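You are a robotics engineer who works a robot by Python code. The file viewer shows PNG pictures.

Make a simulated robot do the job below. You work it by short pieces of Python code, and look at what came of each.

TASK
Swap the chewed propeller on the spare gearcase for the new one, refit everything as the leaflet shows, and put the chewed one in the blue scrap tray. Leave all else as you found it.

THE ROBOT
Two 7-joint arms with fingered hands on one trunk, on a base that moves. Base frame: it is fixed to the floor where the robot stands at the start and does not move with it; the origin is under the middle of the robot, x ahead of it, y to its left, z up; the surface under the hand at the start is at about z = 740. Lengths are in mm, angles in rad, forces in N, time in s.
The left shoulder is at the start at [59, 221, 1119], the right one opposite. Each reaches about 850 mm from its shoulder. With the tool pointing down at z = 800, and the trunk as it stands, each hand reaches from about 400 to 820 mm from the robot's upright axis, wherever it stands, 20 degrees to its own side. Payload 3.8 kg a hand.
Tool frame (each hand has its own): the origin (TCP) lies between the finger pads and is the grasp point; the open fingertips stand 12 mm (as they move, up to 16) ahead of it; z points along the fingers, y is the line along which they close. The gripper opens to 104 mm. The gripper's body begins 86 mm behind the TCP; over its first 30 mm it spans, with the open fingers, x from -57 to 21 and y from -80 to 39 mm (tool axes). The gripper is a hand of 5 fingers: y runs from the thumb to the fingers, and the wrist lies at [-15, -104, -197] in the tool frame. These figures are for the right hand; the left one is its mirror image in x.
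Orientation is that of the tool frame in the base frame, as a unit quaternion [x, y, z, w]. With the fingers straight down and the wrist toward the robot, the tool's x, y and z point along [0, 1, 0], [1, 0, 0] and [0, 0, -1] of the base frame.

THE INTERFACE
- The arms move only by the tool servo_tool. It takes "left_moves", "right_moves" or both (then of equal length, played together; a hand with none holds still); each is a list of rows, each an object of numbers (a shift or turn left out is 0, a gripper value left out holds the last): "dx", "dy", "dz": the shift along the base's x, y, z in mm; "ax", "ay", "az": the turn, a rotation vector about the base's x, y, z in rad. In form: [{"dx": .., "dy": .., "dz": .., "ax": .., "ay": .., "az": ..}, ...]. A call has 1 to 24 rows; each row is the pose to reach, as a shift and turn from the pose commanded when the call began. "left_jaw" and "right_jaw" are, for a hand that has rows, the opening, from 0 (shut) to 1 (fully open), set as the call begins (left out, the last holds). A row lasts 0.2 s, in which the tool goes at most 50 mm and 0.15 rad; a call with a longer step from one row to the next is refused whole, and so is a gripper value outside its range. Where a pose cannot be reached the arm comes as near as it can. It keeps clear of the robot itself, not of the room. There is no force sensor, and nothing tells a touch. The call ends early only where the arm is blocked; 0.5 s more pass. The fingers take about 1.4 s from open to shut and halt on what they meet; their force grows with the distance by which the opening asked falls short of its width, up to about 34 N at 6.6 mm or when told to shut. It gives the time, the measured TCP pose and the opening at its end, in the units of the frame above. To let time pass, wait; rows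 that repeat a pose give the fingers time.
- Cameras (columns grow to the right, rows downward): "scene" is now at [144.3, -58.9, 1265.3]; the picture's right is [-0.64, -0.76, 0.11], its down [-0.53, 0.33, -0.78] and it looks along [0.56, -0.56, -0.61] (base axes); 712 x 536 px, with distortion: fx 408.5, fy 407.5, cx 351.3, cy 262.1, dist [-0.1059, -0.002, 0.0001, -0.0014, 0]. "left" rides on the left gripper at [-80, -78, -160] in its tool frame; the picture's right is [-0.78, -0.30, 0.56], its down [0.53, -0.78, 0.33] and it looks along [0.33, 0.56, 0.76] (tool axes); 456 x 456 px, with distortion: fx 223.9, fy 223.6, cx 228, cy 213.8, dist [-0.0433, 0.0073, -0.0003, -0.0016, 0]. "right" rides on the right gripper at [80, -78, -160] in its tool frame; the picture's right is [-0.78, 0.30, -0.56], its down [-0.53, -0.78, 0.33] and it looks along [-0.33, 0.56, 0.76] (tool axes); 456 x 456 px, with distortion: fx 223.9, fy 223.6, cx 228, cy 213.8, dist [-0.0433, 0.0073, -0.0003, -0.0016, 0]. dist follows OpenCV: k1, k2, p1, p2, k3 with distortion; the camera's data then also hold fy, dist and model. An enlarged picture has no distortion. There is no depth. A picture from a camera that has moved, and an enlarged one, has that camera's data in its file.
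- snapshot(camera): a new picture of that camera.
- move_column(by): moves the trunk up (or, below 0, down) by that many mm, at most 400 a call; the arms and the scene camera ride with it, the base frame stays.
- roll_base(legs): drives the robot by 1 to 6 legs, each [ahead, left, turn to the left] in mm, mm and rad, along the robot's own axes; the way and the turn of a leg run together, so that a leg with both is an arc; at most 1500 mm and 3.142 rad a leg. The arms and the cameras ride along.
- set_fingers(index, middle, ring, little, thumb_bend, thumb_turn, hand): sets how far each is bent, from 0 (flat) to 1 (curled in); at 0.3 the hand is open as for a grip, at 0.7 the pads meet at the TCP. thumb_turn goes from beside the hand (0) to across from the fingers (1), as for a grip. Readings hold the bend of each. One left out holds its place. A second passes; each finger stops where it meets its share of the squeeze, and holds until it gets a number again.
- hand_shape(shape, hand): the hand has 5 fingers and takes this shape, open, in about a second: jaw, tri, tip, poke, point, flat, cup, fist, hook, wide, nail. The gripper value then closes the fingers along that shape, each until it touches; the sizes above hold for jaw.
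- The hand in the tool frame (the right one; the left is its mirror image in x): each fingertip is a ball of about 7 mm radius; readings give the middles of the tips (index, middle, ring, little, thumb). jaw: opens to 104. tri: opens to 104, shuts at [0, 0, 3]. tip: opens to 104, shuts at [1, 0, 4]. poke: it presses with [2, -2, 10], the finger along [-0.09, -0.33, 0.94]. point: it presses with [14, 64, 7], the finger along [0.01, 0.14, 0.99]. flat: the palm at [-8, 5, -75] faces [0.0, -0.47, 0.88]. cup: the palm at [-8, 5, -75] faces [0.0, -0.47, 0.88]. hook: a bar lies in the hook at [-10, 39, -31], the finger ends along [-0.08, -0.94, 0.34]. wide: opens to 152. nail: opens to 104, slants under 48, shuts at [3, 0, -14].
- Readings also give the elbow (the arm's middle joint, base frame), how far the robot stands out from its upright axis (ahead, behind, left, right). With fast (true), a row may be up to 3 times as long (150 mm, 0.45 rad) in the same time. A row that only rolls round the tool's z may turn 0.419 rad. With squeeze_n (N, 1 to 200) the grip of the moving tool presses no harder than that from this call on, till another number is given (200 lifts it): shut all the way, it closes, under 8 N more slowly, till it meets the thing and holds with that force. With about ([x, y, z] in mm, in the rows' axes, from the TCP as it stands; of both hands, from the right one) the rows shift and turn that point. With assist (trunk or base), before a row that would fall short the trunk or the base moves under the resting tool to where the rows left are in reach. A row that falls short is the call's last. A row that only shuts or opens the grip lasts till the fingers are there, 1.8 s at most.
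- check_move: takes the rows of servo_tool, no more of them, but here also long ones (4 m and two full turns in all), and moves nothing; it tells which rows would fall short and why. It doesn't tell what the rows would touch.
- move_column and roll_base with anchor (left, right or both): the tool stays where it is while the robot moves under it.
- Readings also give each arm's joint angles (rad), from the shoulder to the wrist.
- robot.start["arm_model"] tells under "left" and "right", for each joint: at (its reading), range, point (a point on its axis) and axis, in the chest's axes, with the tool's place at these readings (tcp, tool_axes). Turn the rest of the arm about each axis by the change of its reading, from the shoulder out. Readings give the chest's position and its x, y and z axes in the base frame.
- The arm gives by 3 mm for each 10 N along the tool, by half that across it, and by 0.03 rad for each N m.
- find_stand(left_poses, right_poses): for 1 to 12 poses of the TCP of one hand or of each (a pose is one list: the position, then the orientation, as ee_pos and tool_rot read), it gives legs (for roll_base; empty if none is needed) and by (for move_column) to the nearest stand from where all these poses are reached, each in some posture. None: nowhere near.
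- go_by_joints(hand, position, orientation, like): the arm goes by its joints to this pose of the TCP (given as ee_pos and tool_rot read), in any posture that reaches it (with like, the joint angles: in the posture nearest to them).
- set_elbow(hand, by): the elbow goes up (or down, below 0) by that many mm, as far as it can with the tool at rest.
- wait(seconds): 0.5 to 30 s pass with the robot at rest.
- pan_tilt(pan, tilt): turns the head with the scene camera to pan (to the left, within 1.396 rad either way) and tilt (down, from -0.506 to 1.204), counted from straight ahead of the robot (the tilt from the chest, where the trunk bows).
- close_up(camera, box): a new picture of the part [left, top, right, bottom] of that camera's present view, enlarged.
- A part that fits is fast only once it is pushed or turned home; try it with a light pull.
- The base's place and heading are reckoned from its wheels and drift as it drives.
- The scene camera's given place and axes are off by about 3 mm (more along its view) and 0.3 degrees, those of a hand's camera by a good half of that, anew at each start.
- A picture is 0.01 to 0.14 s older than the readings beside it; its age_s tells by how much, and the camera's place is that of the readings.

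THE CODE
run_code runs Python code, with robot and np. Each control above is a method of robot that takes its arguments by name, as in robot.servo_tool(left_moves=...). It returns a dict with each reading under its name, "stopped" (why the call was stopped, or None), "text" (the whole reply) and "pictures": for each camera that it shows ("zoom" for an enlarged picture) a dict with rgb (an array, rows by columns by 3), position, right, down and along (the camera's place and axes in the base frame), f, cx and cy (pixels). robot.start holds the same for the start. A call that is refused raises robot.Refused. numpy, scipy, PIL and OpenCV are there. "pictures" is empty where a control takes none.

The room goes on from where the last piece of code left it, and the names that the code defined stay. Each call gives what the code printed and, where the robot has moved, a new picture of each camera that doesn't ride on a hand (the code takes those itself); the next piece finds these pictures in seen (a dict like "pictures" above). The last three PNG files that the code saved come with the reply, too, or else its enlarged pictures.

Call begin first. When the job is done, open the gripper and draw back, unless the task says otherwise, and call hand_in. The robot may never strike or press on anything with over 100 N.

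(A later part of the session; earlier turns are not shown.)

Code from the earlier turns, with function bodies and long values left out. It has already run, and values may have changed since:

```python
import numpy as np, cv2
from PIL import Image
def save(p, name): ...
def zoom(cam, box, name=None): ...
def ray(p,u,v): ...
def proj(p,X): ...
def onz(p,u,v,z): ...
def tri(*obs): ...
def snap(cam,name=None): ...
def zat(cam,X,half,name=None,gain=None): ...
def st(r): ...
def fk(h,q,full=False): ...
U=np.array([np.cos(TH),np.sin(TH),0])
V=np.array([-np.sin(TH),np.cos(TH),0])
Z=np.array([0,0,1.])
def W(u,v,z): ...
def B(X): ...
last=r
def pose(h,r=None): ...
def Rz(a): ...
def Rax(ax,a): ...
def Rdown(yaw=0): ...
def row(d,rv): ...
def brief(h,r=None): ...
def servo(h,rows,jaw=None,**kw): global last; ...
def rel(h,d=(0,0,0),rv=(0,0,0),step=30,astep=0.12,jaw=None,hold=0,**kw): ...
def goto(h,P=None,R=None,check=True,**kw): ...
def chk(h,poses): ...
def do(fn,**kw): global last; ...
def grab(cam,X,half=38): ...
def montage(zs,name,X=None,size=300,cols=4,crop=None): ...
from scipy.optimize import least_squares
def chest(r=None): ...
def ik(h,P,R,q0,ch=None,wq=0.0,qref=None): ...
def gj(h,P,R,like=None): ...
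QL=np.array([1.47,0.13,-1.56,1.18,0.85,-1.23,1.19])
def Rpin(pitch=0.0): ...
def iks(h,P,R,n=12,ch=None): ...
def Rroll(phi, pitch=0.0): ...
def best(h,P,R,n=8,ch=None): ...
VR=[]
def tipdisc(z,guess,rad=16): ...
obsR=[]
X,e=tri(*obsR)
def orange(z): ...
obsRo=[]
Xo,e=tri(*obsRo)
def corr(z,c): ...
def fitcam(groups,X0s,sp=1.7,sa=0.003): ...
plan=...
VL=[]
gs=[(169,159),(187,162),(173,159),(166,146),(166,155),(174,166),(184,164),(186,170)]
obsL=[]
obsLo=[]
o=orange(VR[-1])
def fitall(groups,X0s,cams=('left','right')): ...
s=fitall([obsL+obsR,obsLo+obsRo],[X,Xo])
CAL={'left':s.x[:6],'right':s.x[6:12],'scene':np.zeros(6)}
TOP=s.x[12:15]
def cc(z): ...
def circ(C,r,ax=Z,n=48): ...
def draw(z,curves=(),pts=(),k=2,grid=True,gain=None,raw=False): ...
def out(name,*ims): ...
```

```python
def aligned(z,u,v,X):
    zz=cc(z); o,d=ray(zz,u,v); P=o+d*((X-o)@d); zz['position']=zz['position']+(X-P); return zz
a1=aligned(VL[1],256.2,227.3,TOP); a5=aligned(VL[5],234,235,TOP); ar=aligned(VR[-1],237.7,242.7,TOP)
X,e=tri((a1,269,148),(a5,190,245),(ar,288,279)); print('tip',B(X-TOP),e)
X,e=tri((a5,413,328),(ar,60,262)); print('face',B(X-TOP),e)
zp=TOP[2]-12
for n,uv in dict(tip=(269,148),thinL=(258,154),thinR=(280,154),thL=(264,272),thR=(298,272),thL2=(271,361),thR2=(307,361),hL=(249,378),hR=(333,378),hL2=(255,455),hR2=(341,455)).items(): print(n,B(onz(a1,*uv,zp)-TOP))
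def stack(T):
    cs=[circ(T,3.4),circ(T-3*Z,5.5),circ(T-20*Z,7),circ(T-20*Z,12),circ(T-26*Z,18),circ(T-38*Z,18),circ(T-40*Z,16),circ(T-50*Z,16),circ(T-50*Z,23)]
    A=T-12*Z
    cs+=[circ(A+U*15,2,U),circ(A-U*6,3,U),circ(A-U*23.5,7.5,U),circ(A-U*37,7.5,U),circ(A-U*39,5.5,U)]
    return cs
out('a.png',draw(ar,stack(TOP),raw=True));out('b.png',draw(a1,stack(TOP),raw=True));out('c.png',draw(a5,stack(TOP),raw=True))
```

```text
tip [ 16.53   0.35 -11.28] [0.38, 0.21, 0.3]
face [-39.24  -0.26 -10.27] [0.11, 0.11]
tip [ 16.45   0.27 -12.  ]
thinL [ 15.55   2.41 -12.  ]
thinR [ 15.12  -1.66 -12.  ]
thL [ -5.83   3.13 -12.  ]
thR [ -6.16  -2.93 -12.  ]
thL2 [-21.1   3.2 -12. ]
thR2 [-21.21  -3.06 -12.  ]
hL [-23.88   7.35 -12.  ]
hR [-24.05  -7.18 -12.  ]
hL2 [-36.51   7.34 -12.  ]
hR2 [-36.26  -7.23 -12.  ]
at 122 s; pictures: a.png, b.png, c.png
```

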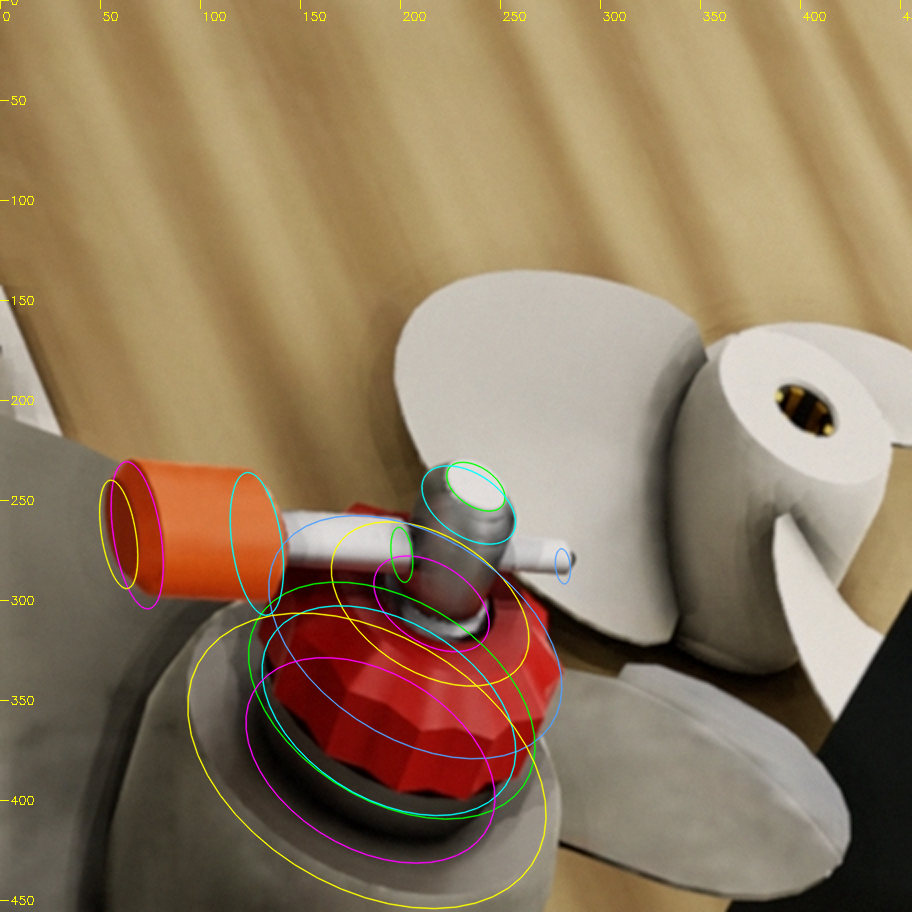

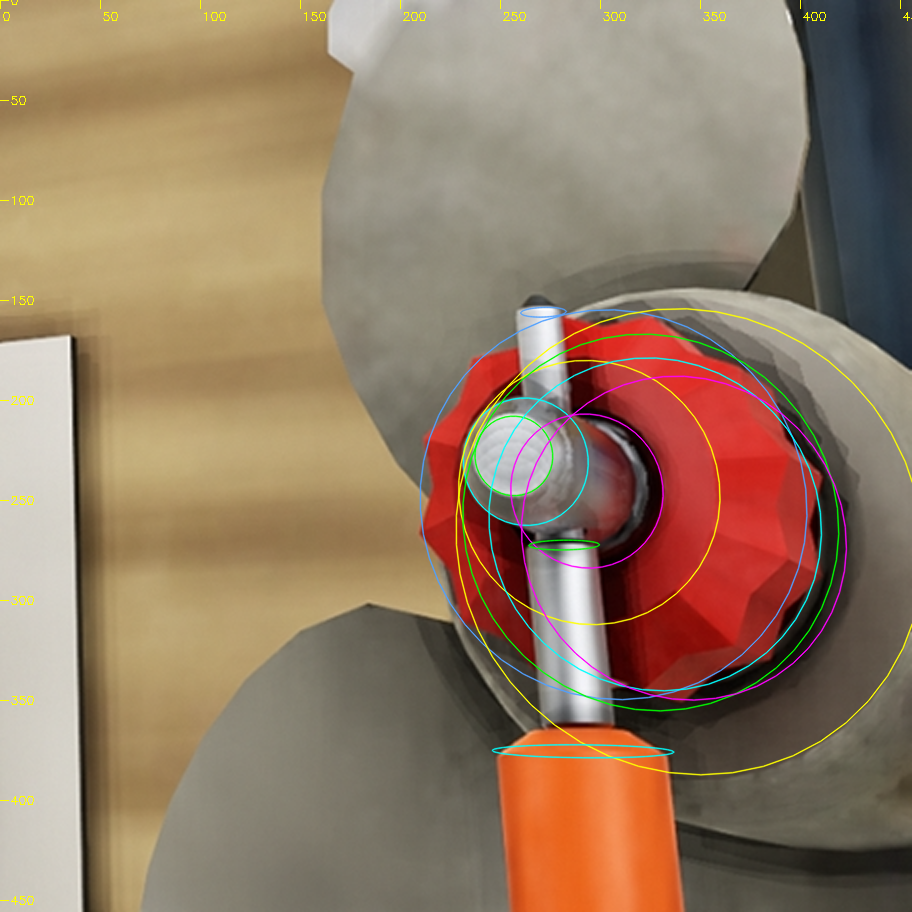

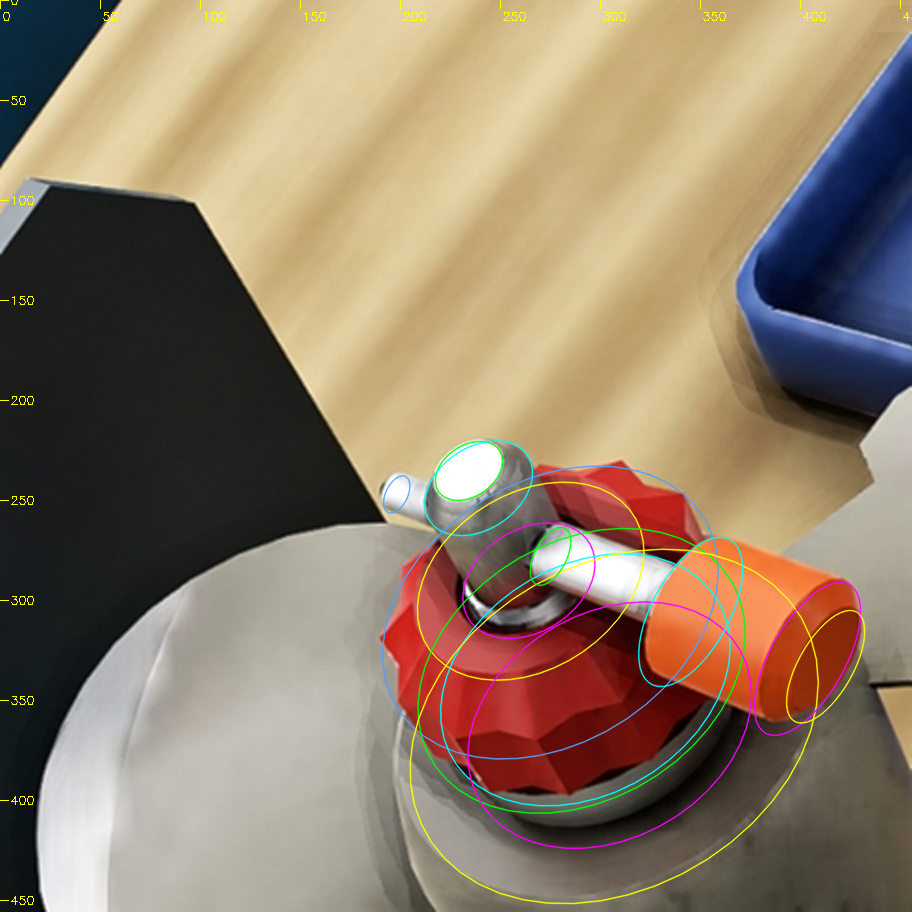

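```python
HEAD=TOP+W(-30,0,-11); print(B(HEAD))
RP=Rroll(-0.6,0.0)
chk('left',[(W(480,-60,1070),Rroll(-0.3,0.35)),(HEAD-U*70,RP),(HEAD-U*4,RP)])
```

```text
[ 573.65  -66.27 1031.61]
every row is in reach
left fingertips at the last pose, as now bent (base frame): [[517.0, -250.0, 1084.0], [523.0, -237.0, 1075.0], [459.0, -238.0, 1011.0], [456.0, -227.0, 1003.0], [494.0, -306.0, 982.0]]
at 124 s; pictures: scene
```

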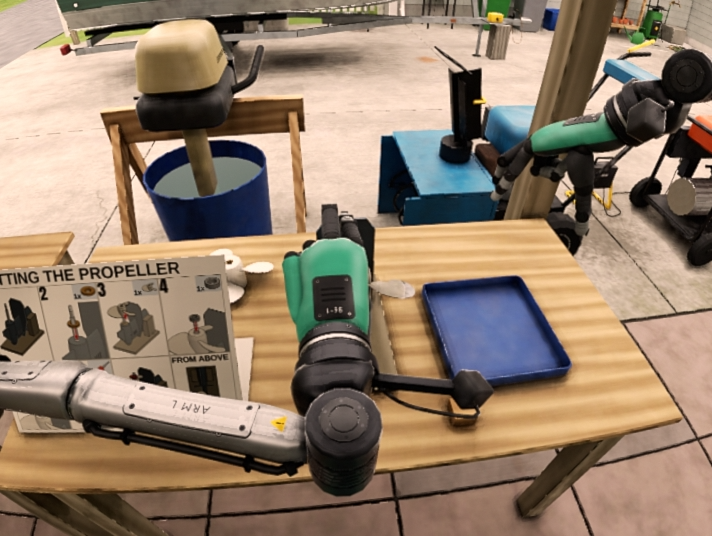

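```python
goto('left',W(480,-60,1070),Rroll(-0.3,0.35),jaw=30/104); brief('left')
goto('left',HEAD-U*70,RP); brief('left')
goto('left',HEAD-U*40,RP); do('wait',seconds=0.5); brief('left')
print(last['left_fingertips'])
def tips(h,r=None):
    r=r or last; P,R=pose(h,r); return P+np.array(r[h+'_fingertips'])@R.T
def balls(z,h,idx=(0,1,4)):
    T=tips(h); zz=cc(z)
    return [circ(T[i],7,T[i]-zz['position']) for i in idx]
z=grab('left',HEAD-U*15,60); zr=grab('right',HEAD-U*15,60)
out('a.png',draw(z,balls(z,'left')+stack(TOP)[:2]));out('b.png',draw(zr,balls(zr,'left')+stack(TOP)[:2]))
```

```text
left uvz [ 479.41  -59.69 1069.  ] z [ 0.94  0.   -0.34] y [0.32 0.29 0.9 ] w 34.1 q [0.873, 0.227, -1.737, 1.888, -1.052, -1.93, 1.813] elb [ 295.  249. 1078.] stop None
left uvz [ 504.17  -66.34 1032.8 ] z [ 1.  0. -0.] y [0.   0.57 0.82] w 27.8 q [0.602, 0.052, -1.548, 1.365, -1.47, -1.88, 2.342] elb [ 237.  195. 1030.] stop None
left uvz [ 534.08  -64.88 1031.2 ] z [1. 0. 0.] y [-0.    0.57  0.82] w 27.8 q [0.6, 0.024, -1.47, 1.281, -1.482, -1.799, 2.393] elb [ 241.  190. 1026.] stop None
[[-9.1, 20.7, 3.8], [9.0, 21.8, 3.4], [25.4, -7.3, -55.1], [35.9, -7.9, -60.8], [0.1, -23.0, 3.7]]
at 133 s; pictures: scene, a.png, b.png
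```

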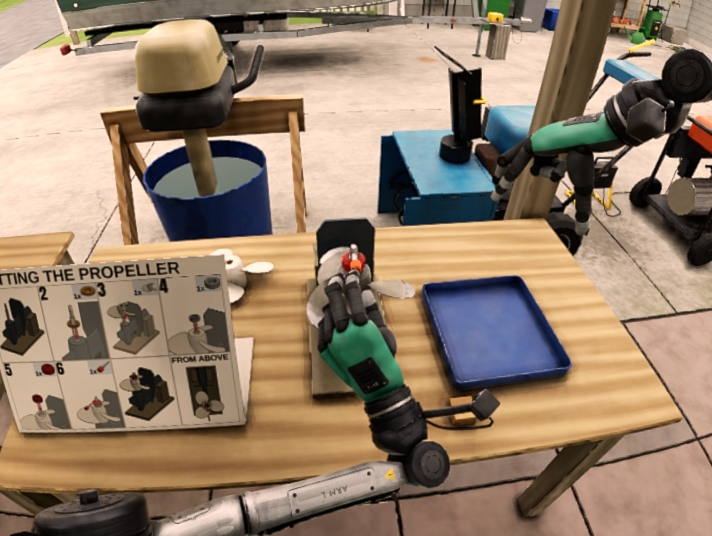

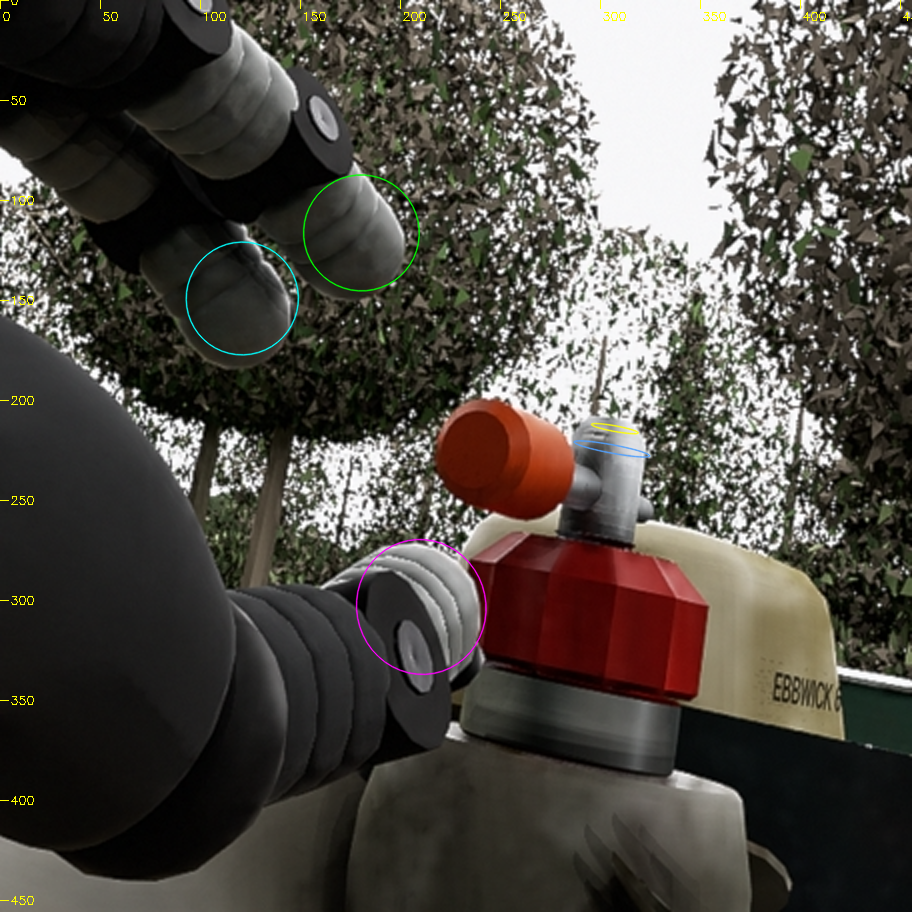

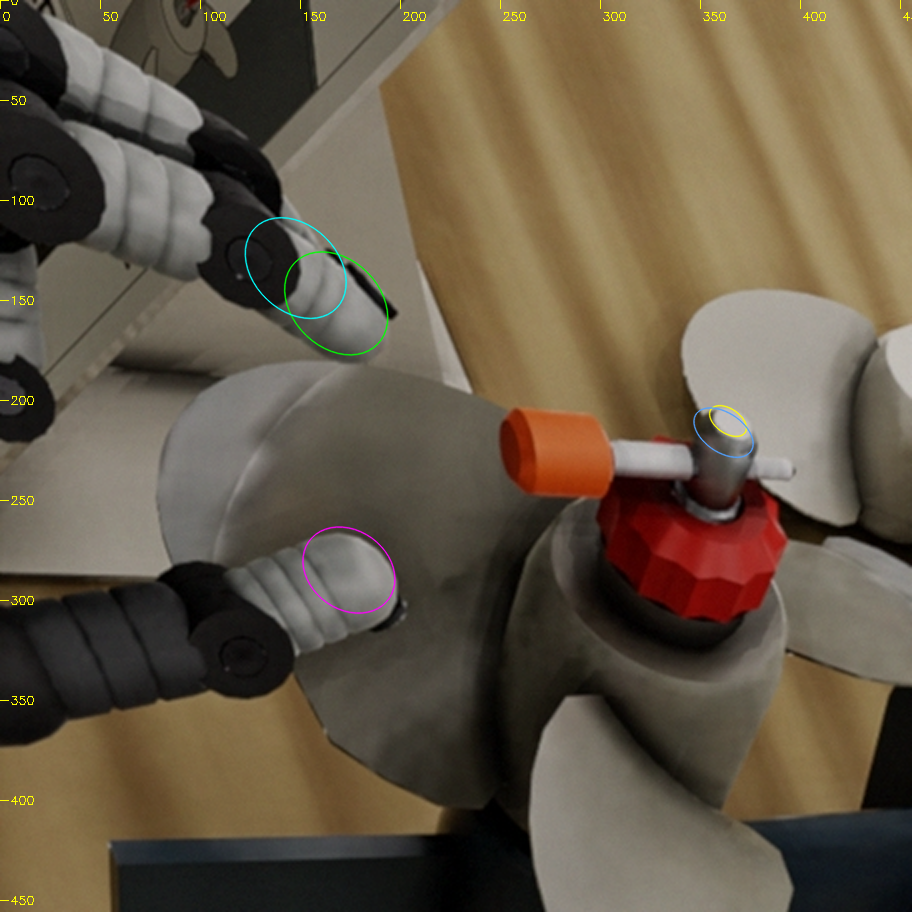

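```python
goto('left',HEAD-U*15+Z*1.0,None,step=10); brief('left')
goto('left',HEAD-U*4+Z*1.0,None,step=5); do('wait',seconds=0.5); brief('left')
z=grab('left',HEAD,38); zr=grab('right',HEAD,38); zs=grab('scene',HEAD,45)
out('a.png',draw(z,balls(z,'left')+stack(TOP)[:2]));out('b.png',draw(zr,balls(zr,'left')+stack(TOP)[:2]));out('c.png',draw(zs,balls(zs,'left')+stack(TOP)[:2],k=1.5))
```

```text
left uvz [ 557.86  -67.19 1032.6 ] z [1. 0. 0.] y [-0.    0.57  0.82] w 27.8 q [0.628, -0.007, -1.44, 1.201, -1.459, -1.761, 2.436] elb [ 247.  181. 1035.] stop None
left uvz [ 570.59  -67.24 1032.7 ] z [1. 0. 0.] y [-0.    0.57  0.82] w 27.8 q [0.642, -0.021, -1.426, 1.164, -1.449, -1.74, 2.457] elb [ 248.  177. 1038.] stop None
at 142 s; pictures: scene, a.png, b.png, c.png
```

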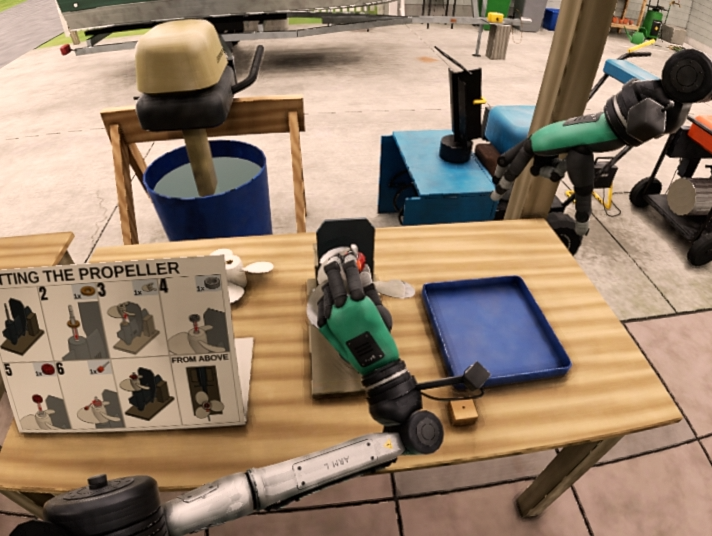

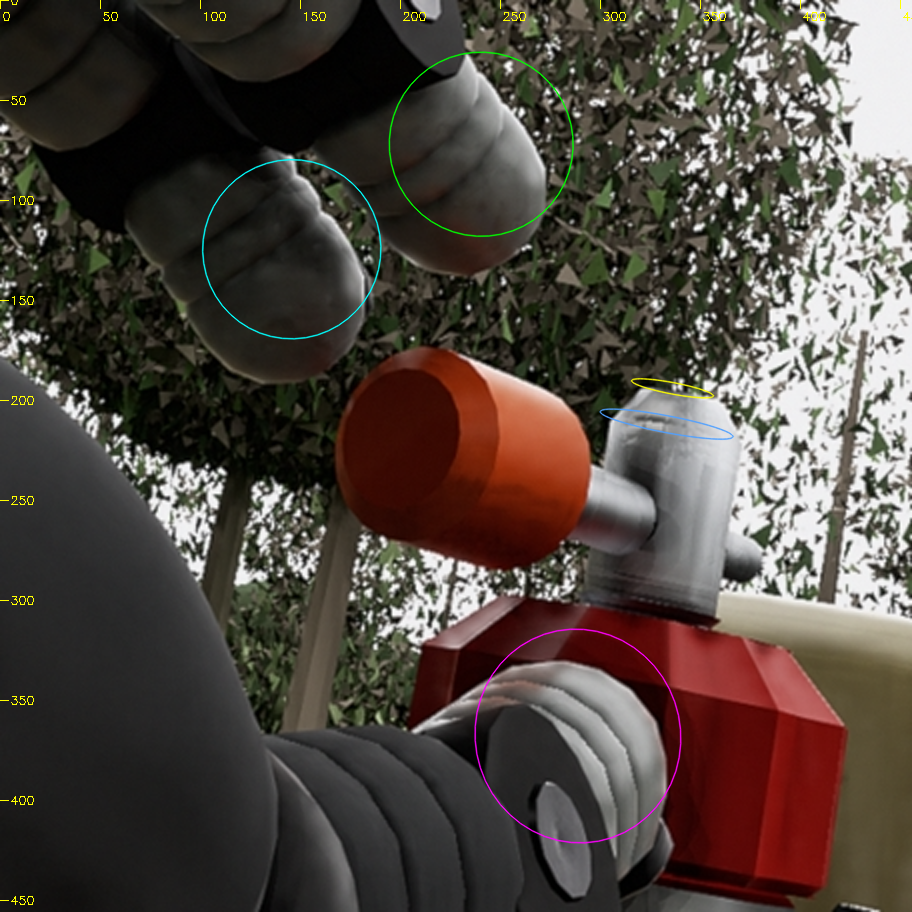

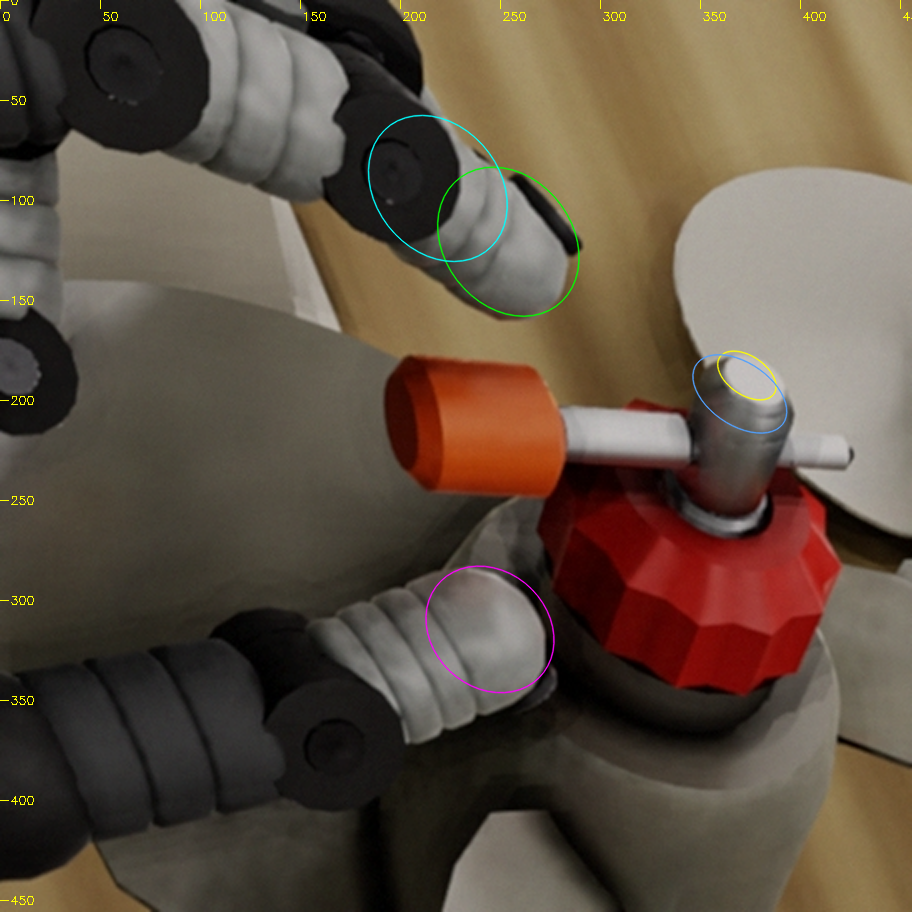

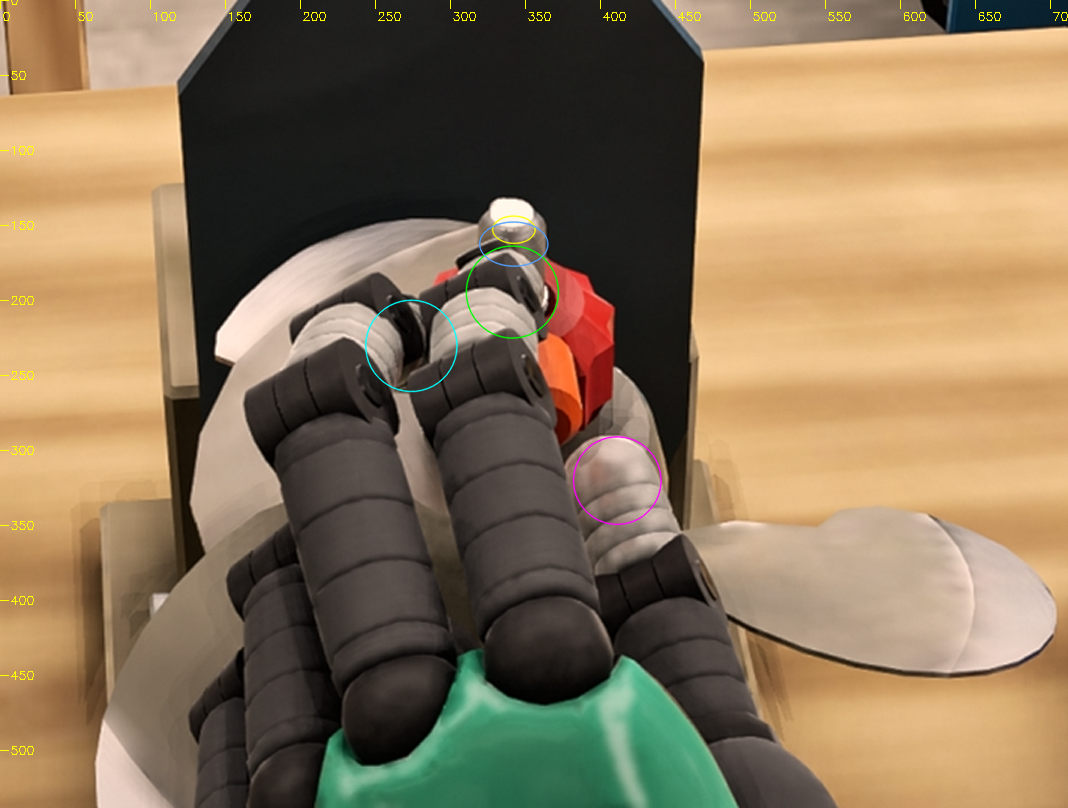

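```python
for z in VL[:5]+[z]:
    P,R=z['hand']; print(R.T@(z['position']-P), R.T@z['along'])
rel('left',-U*1.2)
servo('left',[row((0,0,0),(0,0,0))],jaw=0,squeeze_n=15); do('wait',seconds=0.5); brief('left'); print(last['left_fingertips'])
z=grab('left',HEAD,38); zr=grab('right',HEAD,38)
out('a.png',draw(z,k=1.5),draw(zr,k=1.5))
PIN_GRIP=pose('left'); PIN_Q=last['left_joint angles']; ZP0=z; ZP0r=zr
```

```text
[ -79.37  -76.19 -160.2 ] [0.33 0.56 0.76]
[ -80.51  -78.11 -159.94] [0.34 0.55 0.76]
[ -79.54  -77.69 -157.25] [0.33 0.56 0.76]
[ -81.46  -76.32 -160.11] [0.33 0.56 0.76]
[ -79.94  -77.06 -159.38] [0.33 0.56 0.76]
[ -77.98  -79.31 -160.08] [0.33 0.56 0.76]
left uvz [ 568.94  -66.61 1033.3 ] z [1. 0. 0.] y [-0.    0.57  0.82] w 2.3 q [0.641, -0.021, -1.428, 1.164, -1.45, -1.742, 2.456] elb [ 251.  175. 1040.] stop None
[[-9.8, 10.2, 5.3], [9.2, 8.3, 2.6], [25.3, -6.4, -63.2], [36.9, -6.7, -69.3], [0.8, -9.3, 2.1]]
at 149 s; pictures: scene, a.png
```

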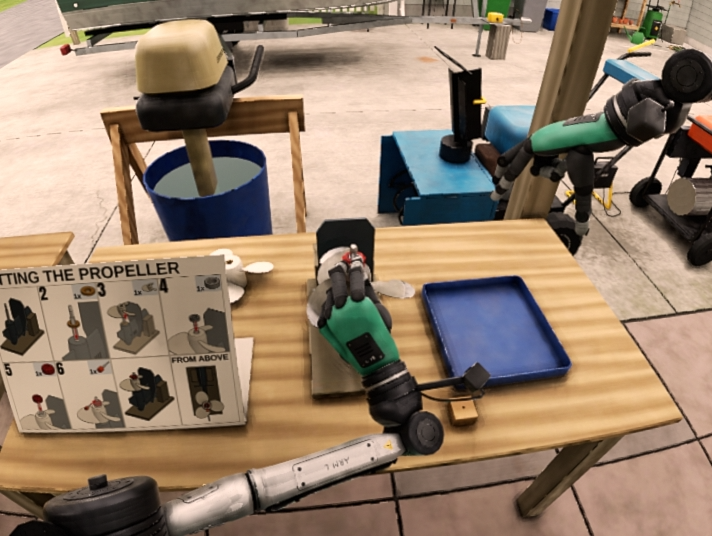

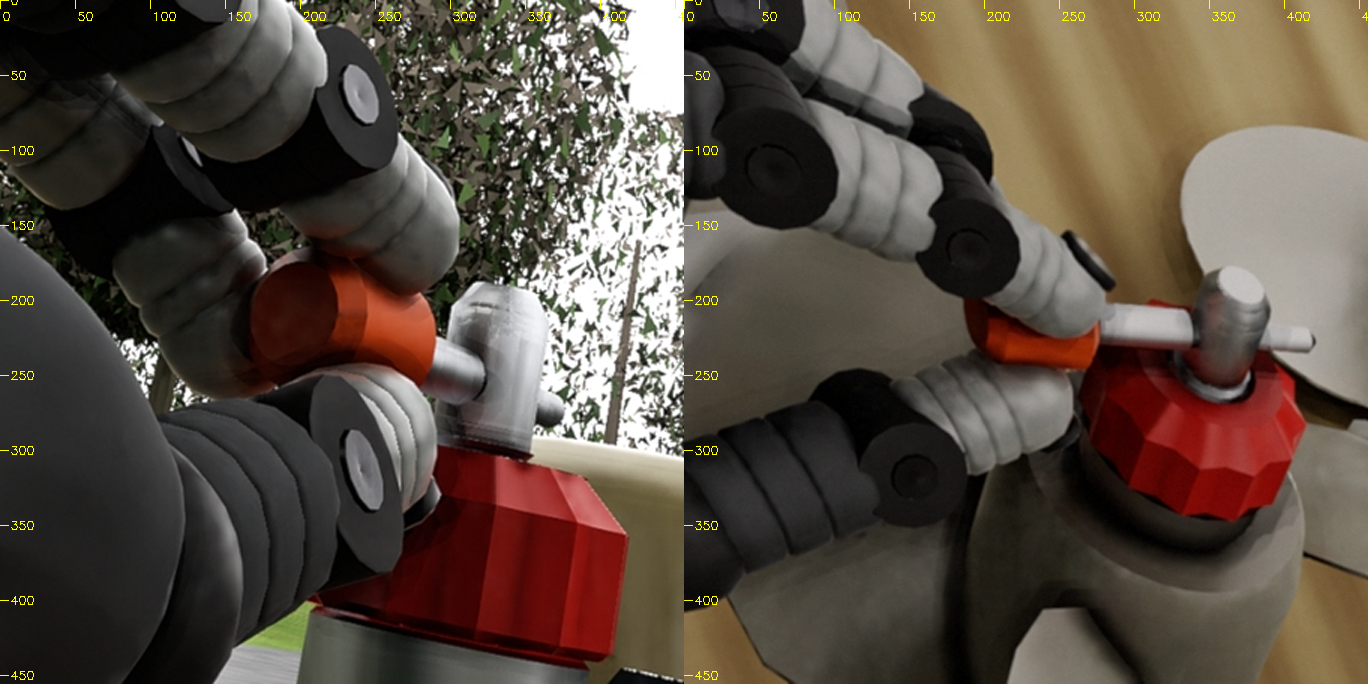

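```python
rel('left',-U*8,step=2); brief('left'); print(last['left_fingertips'])
z=grab('left',HEAD-U*8,38); zr=grab('right',HEAD,38)
out('a.png',draw(z,k=1.5),draw(zr,k=1.5))
```

```text
left uvz [ 564.11  -65.86 1032.  ] z [ 1.  0. -0.] y [0.   0.56 0.83] w 2.3 q [0.634, -0.007, -1.431, 1.194, -1.456, -1.747, 2.44] elb [ 249.  177. 1034.] stop None
[[-10.8, 8.6, 5.2], [9.7, 7.4, 3.6], [25.2, -3.6, -66.1], [37.1, -6.1, -71.3], [1.7, -8.9, 2.7]]
at 155 s; pictures: scene, a.png
```

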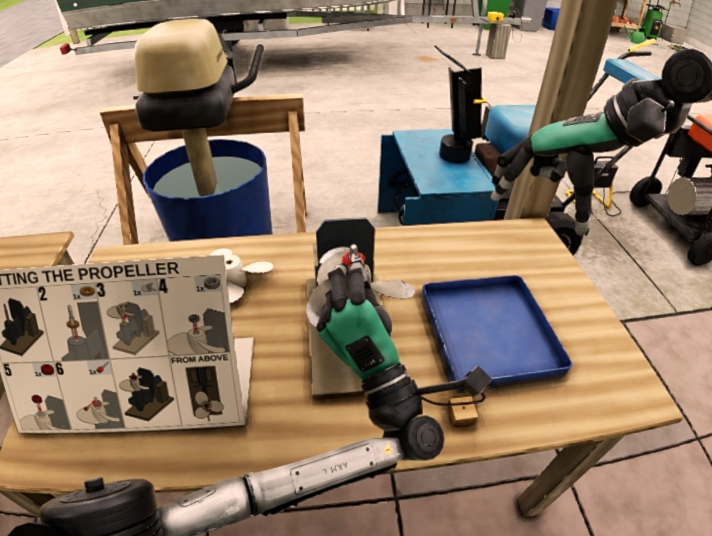

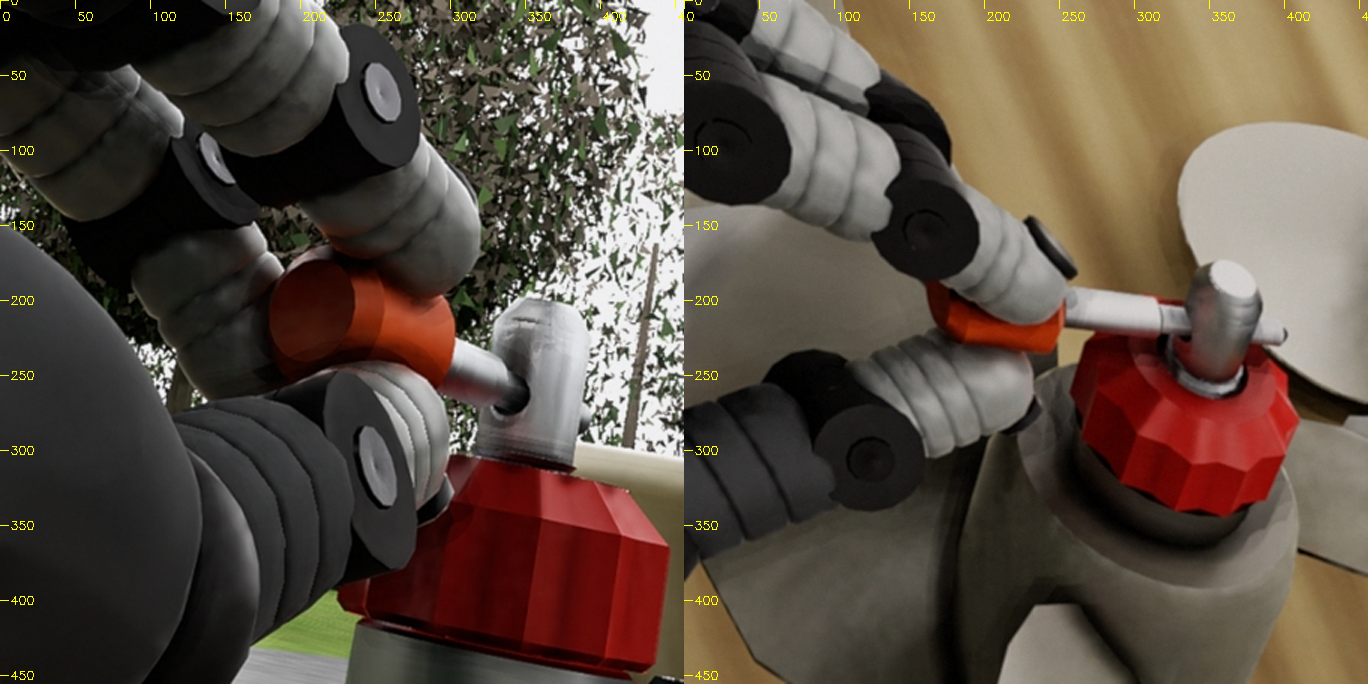

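```python
rel('left',-U*6-Z*1.2,step=2); brief('left'); print(last['left_fingertips'])
z=grab('left',HEAD-U*8,38); zr=grab('right',HEAD,38)
out('a.png',draw(z,k=1.5),draw(zr,k=1.5))
```

```text
left uvz [ 555.14  -66.88 1030.5 ] z [1. 0. 0.] y [-0.    0.57  0.82] w 2.5 q [0.62, -0.005, -1.44, 1.208, -1.468, -1.763, 2.433] elb [ 243.  180. 1034.] stop None
[[-10.8, 8.6, 5.2], [9.7, 7.4, 3.6], [25.2, -3.6, -66.1], [37.1, -6.1, -71.3], [0.2, -7.2, 3.3]]
at 160 s; pictures: scene, a.png
```

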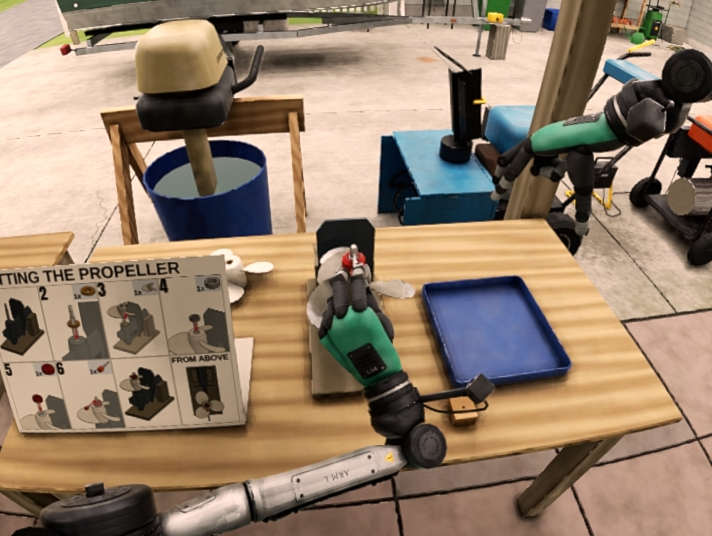

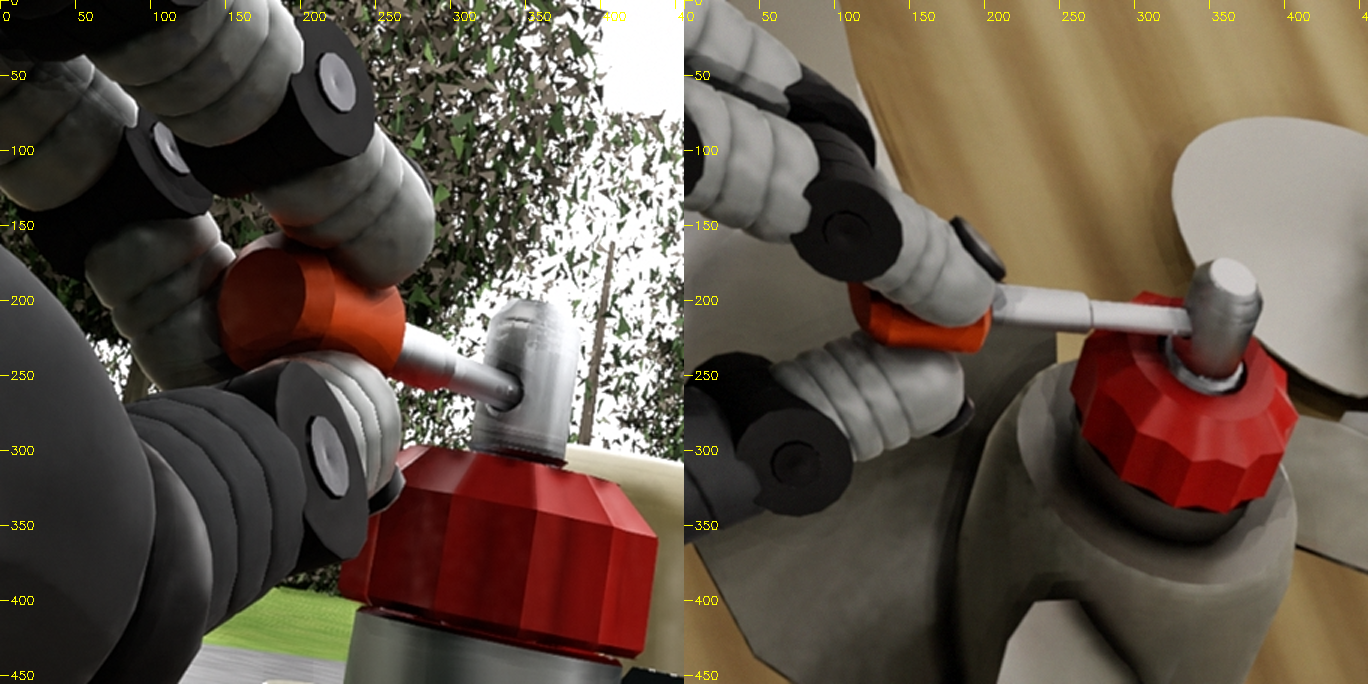

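```python
rel('left',-U*12,step=2); do('wait',seconds=0.5); brief('left'); print(last['left_fingertips'])
z=grab('left',HEAD-U*8,38); zr=grab('right',HEAD,38)
out('a.png',draw(z,k=1.5),draw(zr,k=1.5))
ZP1=z; ZP1r=zr; PIN_OUT=pose('left'); PIN_OUTQ=last['left_joint angles']; BASE_PIN=last['robot x, y, heading']
```

```text
left uvz [ 542.94  -66.28 1030.7 ] z [ 1.    0.01 -0.  ] y [-0.    0.56  0.83] w 2.5 q [0.604, 0.012, -1.45, 1.251, -1.482, -1.778, 2.409] elb [ 244.  186. 1029.] stop None
[[-10.8, 8.6, 5.2], [9.7, 7.4, 3.6], [25.2, -3.6, -66.1], [37.1, -6.1, -71.3], [0.4, -7.8, 2.5]]
at 167 s; pictures: scene, a.png
```

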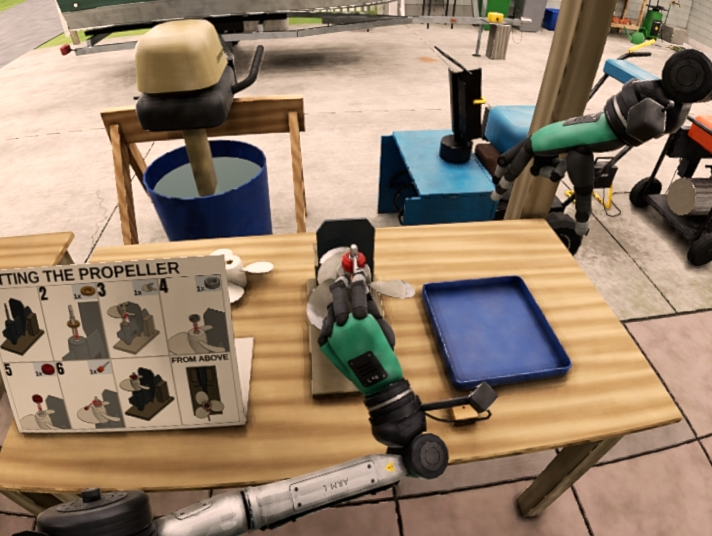

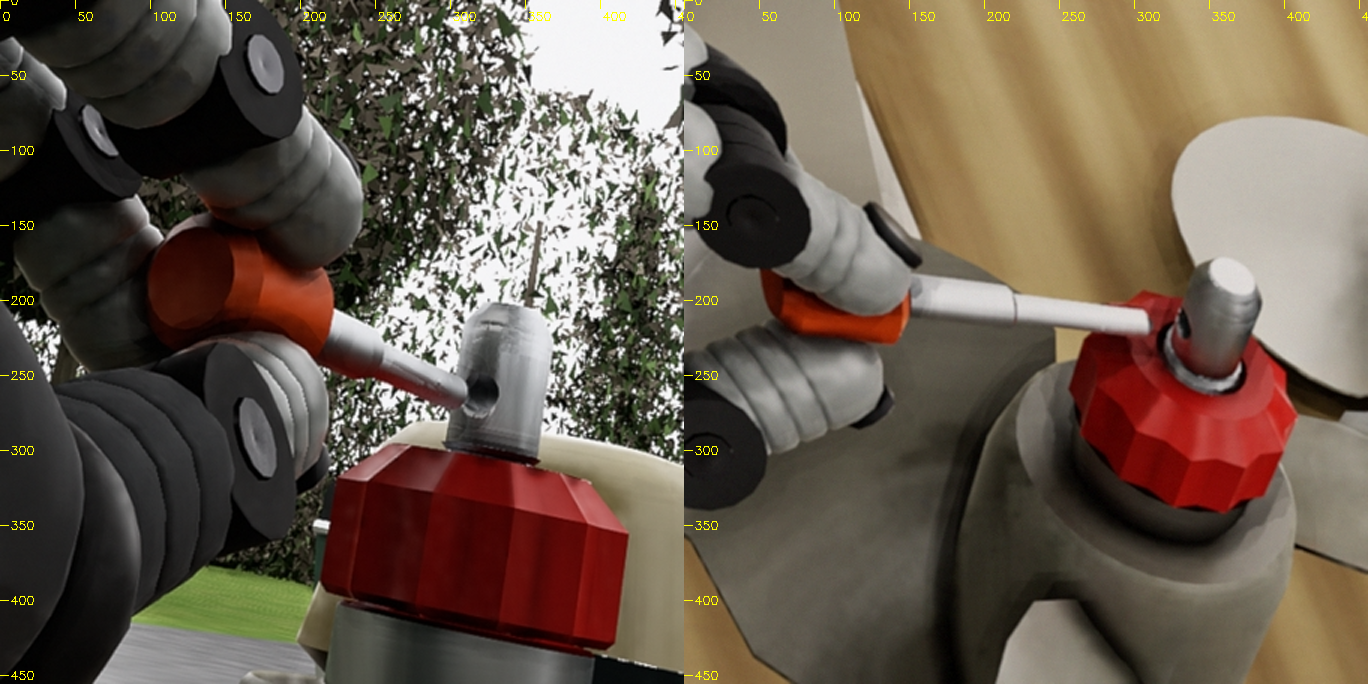

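```python
def pinview():
    z=zoom('left',[190,175,266,251]); z['cam']='left'; z['hand']=pose('left'); return z
p0=pinview()
rel('left',-U*50,step=12); rel('left',-U*20+V*120+Z*80,step=20); brief('left')
p1=pinview()
do('wait',seconds=30)
p2=pinview(); print(last['left_fingertips'])
out('a.png',draw(p0,k=1),draw(p1,k=1),draw(p2,k=1))
```

```text
left uvz [ 472.89   52.03 1112.3 ] z [ 1. -0.  0.] y [0.   0.56 0.83] w 2.2 q [0.389, 0.49, -1.292, 2.018, -1.628, -1.674, 2.15] elb [ 183.  323. 1023.] stop None
[[-11.3, 10.2, 5.0], [9.0, 6.1, 2.0], [25.2, -3.6, -66.1], [37.1, -6.1, -71.3], [0.4, -7.8, 2.5]]
at 205 s; pictures: scene, a.png
```

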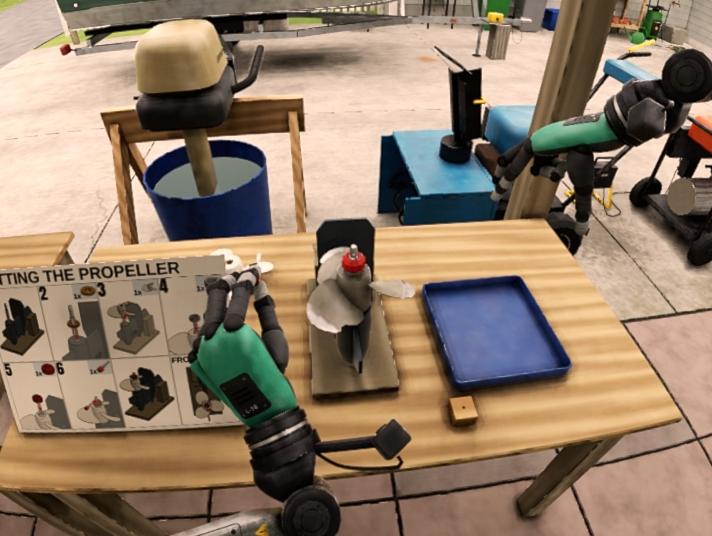

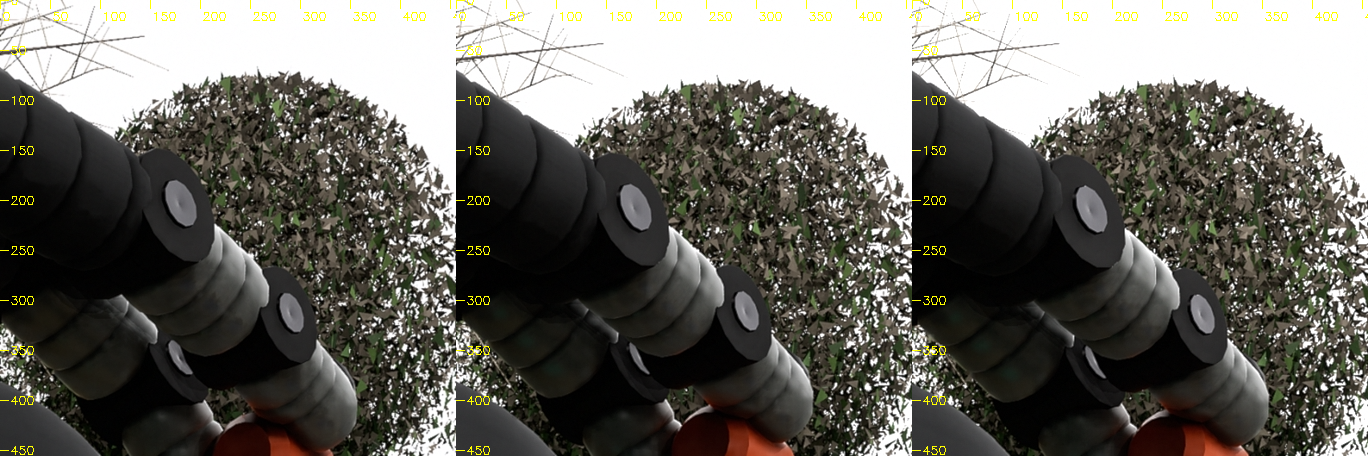

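```python
def pinview():
    z=zoom('left',[208,220,284,296]); z['cam']='left'; z['hand']=pose('left'); return z
p1=pinview()
do('wait',seconds=30)
p2=pinview(); print(last['left_fingertips'])
# reference from ZP1 re-rendered to the same box
def rebox(z,ref):
    k=ref['f']/z['f']; M=np.array([[k,0,ref['cx']-k*z['cx']],[0,k,ref['cy']-k*z['cy']]])
    o=dict(ref); o['rgb']=cv2.warpAffine(z['rgb'],M,(456,456)); return o
out('a.png',draw(rebox(ZP1,p1),k=1),draw(p1,k=1),draw(p2,k=1))
P,R=pose('left'); zs=grab('scene',P,45); out('b.png',draw(zs,k=1))
```

```text
[[-11.1, 11.2, 5.2], [9.8, 6.3, 2.7], [25.2, -3.6, -66.1], [37.1, -6.1, -71.3], [1.5, -7.7, 2.2]]
at 240 s; pictures: scene, a.png, b.png
```

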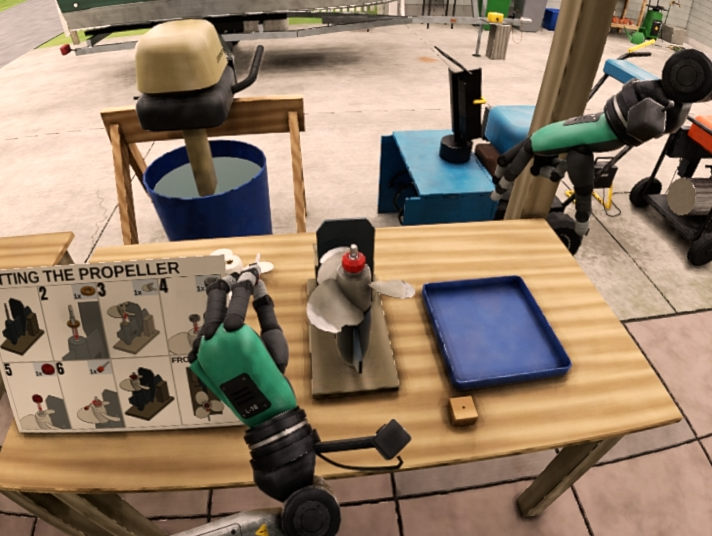

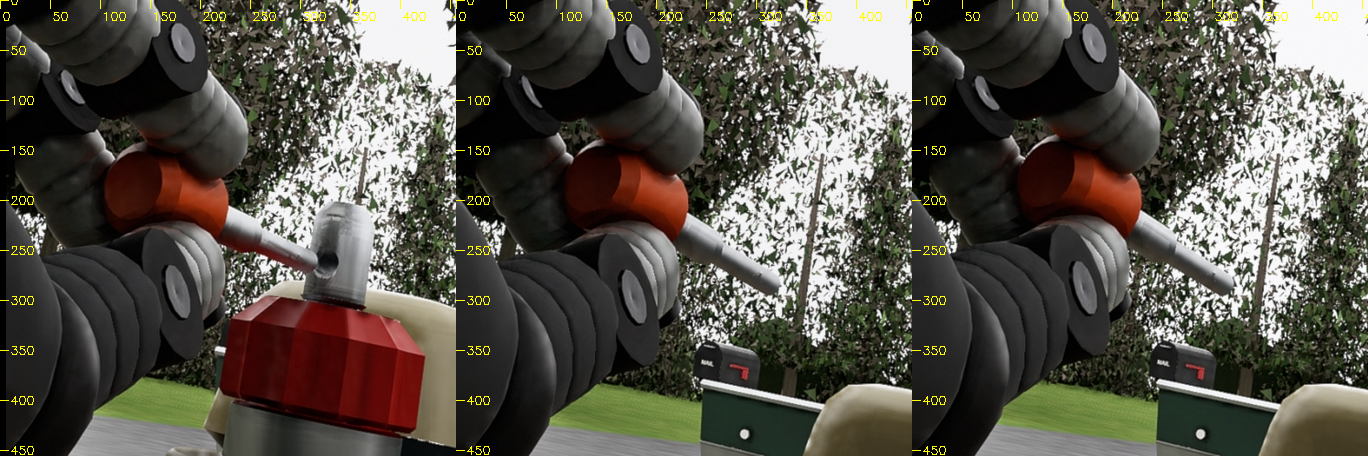

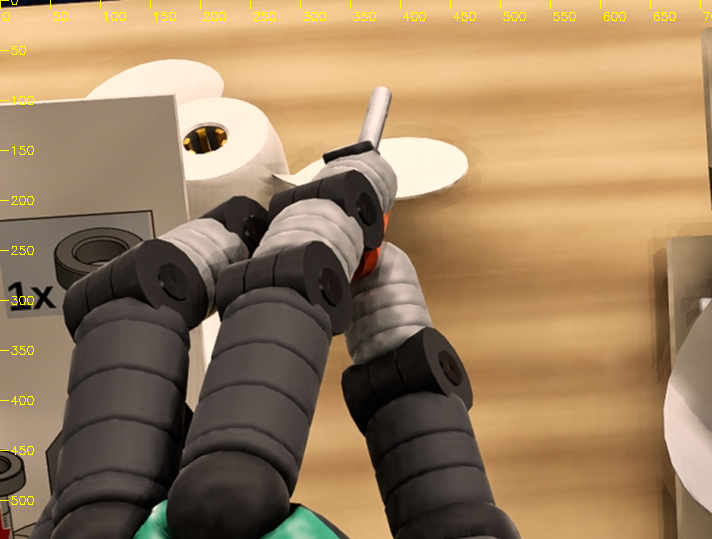

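```python
BL=W(483,-245,768)
VB=[]
for p,y in (((500,-270,900),0.3),((500,-270,860),1.2),((480,-330,850),-0.2)):
    goto('right',W(*p),Rdown(y)); do('wait',seconds=0.5); brief('right')
    VB.append(grab('right',BL))
VB.append(grab('scene',BL,45))
out('a.png',*[draw(z,pts=[BL],k=1) for z in VB[:3]]); out('b.png',draw(VB[3],pts=[BL],k=1),draw(pinview(),k=1))
for y in (-0.3,-0.8,-1.2): print(y,ik('left',W(483,-245,790),Rdown(y),QL))
```

```text
right uvz [ 499.8  -271.67  901.  ] z [ 0. -0. -1.] y [0.95 0.3  0.  ] w 97.6 q [0.916, 1.325, -1.368, 2.033, 0.775, -0.684, 0.71] elb [ 162. -505. 1216.] stop None
right uvz [ 499.13 -270.    857.7 ] z [-0.01 -0.   -1.  ] y [ 0.37  0.93 -0.  ] w 97.6 q [0.967, 1.164, -1.41, 1.614, 1.909, -0.74, -1.077] elb [ 201. -488. 1192.] stop None
right uvz [ 481.41 -329.71  851.1 ] z [-0. -0. -1.] y [ 0.98 -0.19 -0.  ] w 97.6 q [0.782, 1.328, -1.389, 2.016, 0.375, -0.86, 1.398] elb [ 154. -507. 1203.] stop None
-0.3 (array([ 0.83, -0.31, -1.54,  0.88,  0.2 , -1.02,  1.22]), np.float64(0.007287248623882888), np.float64(0.0944055310245781), array([ 288.39,  -16.18, 1087.26]))
-0.8 (array([ 0.87, -0.19, -1.52,  0.95,  0.5 , -0.75,  0.61]), np.float64(0.003428668227928682), np.float64(0.21349098764452637), array([ 315.95,    8.2 , 1087.58]))
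-1.2 (array([ 0.92, -0.2 , -1.51,  0.83,  1.03, -0.63, -0.15]), np.float64(0.004118368468309652), np.float64(0.20413606420288638), array([ 323.41,    2.42, 1099.52]))
at 257 s; pictures: scene, a.png, b.png
```

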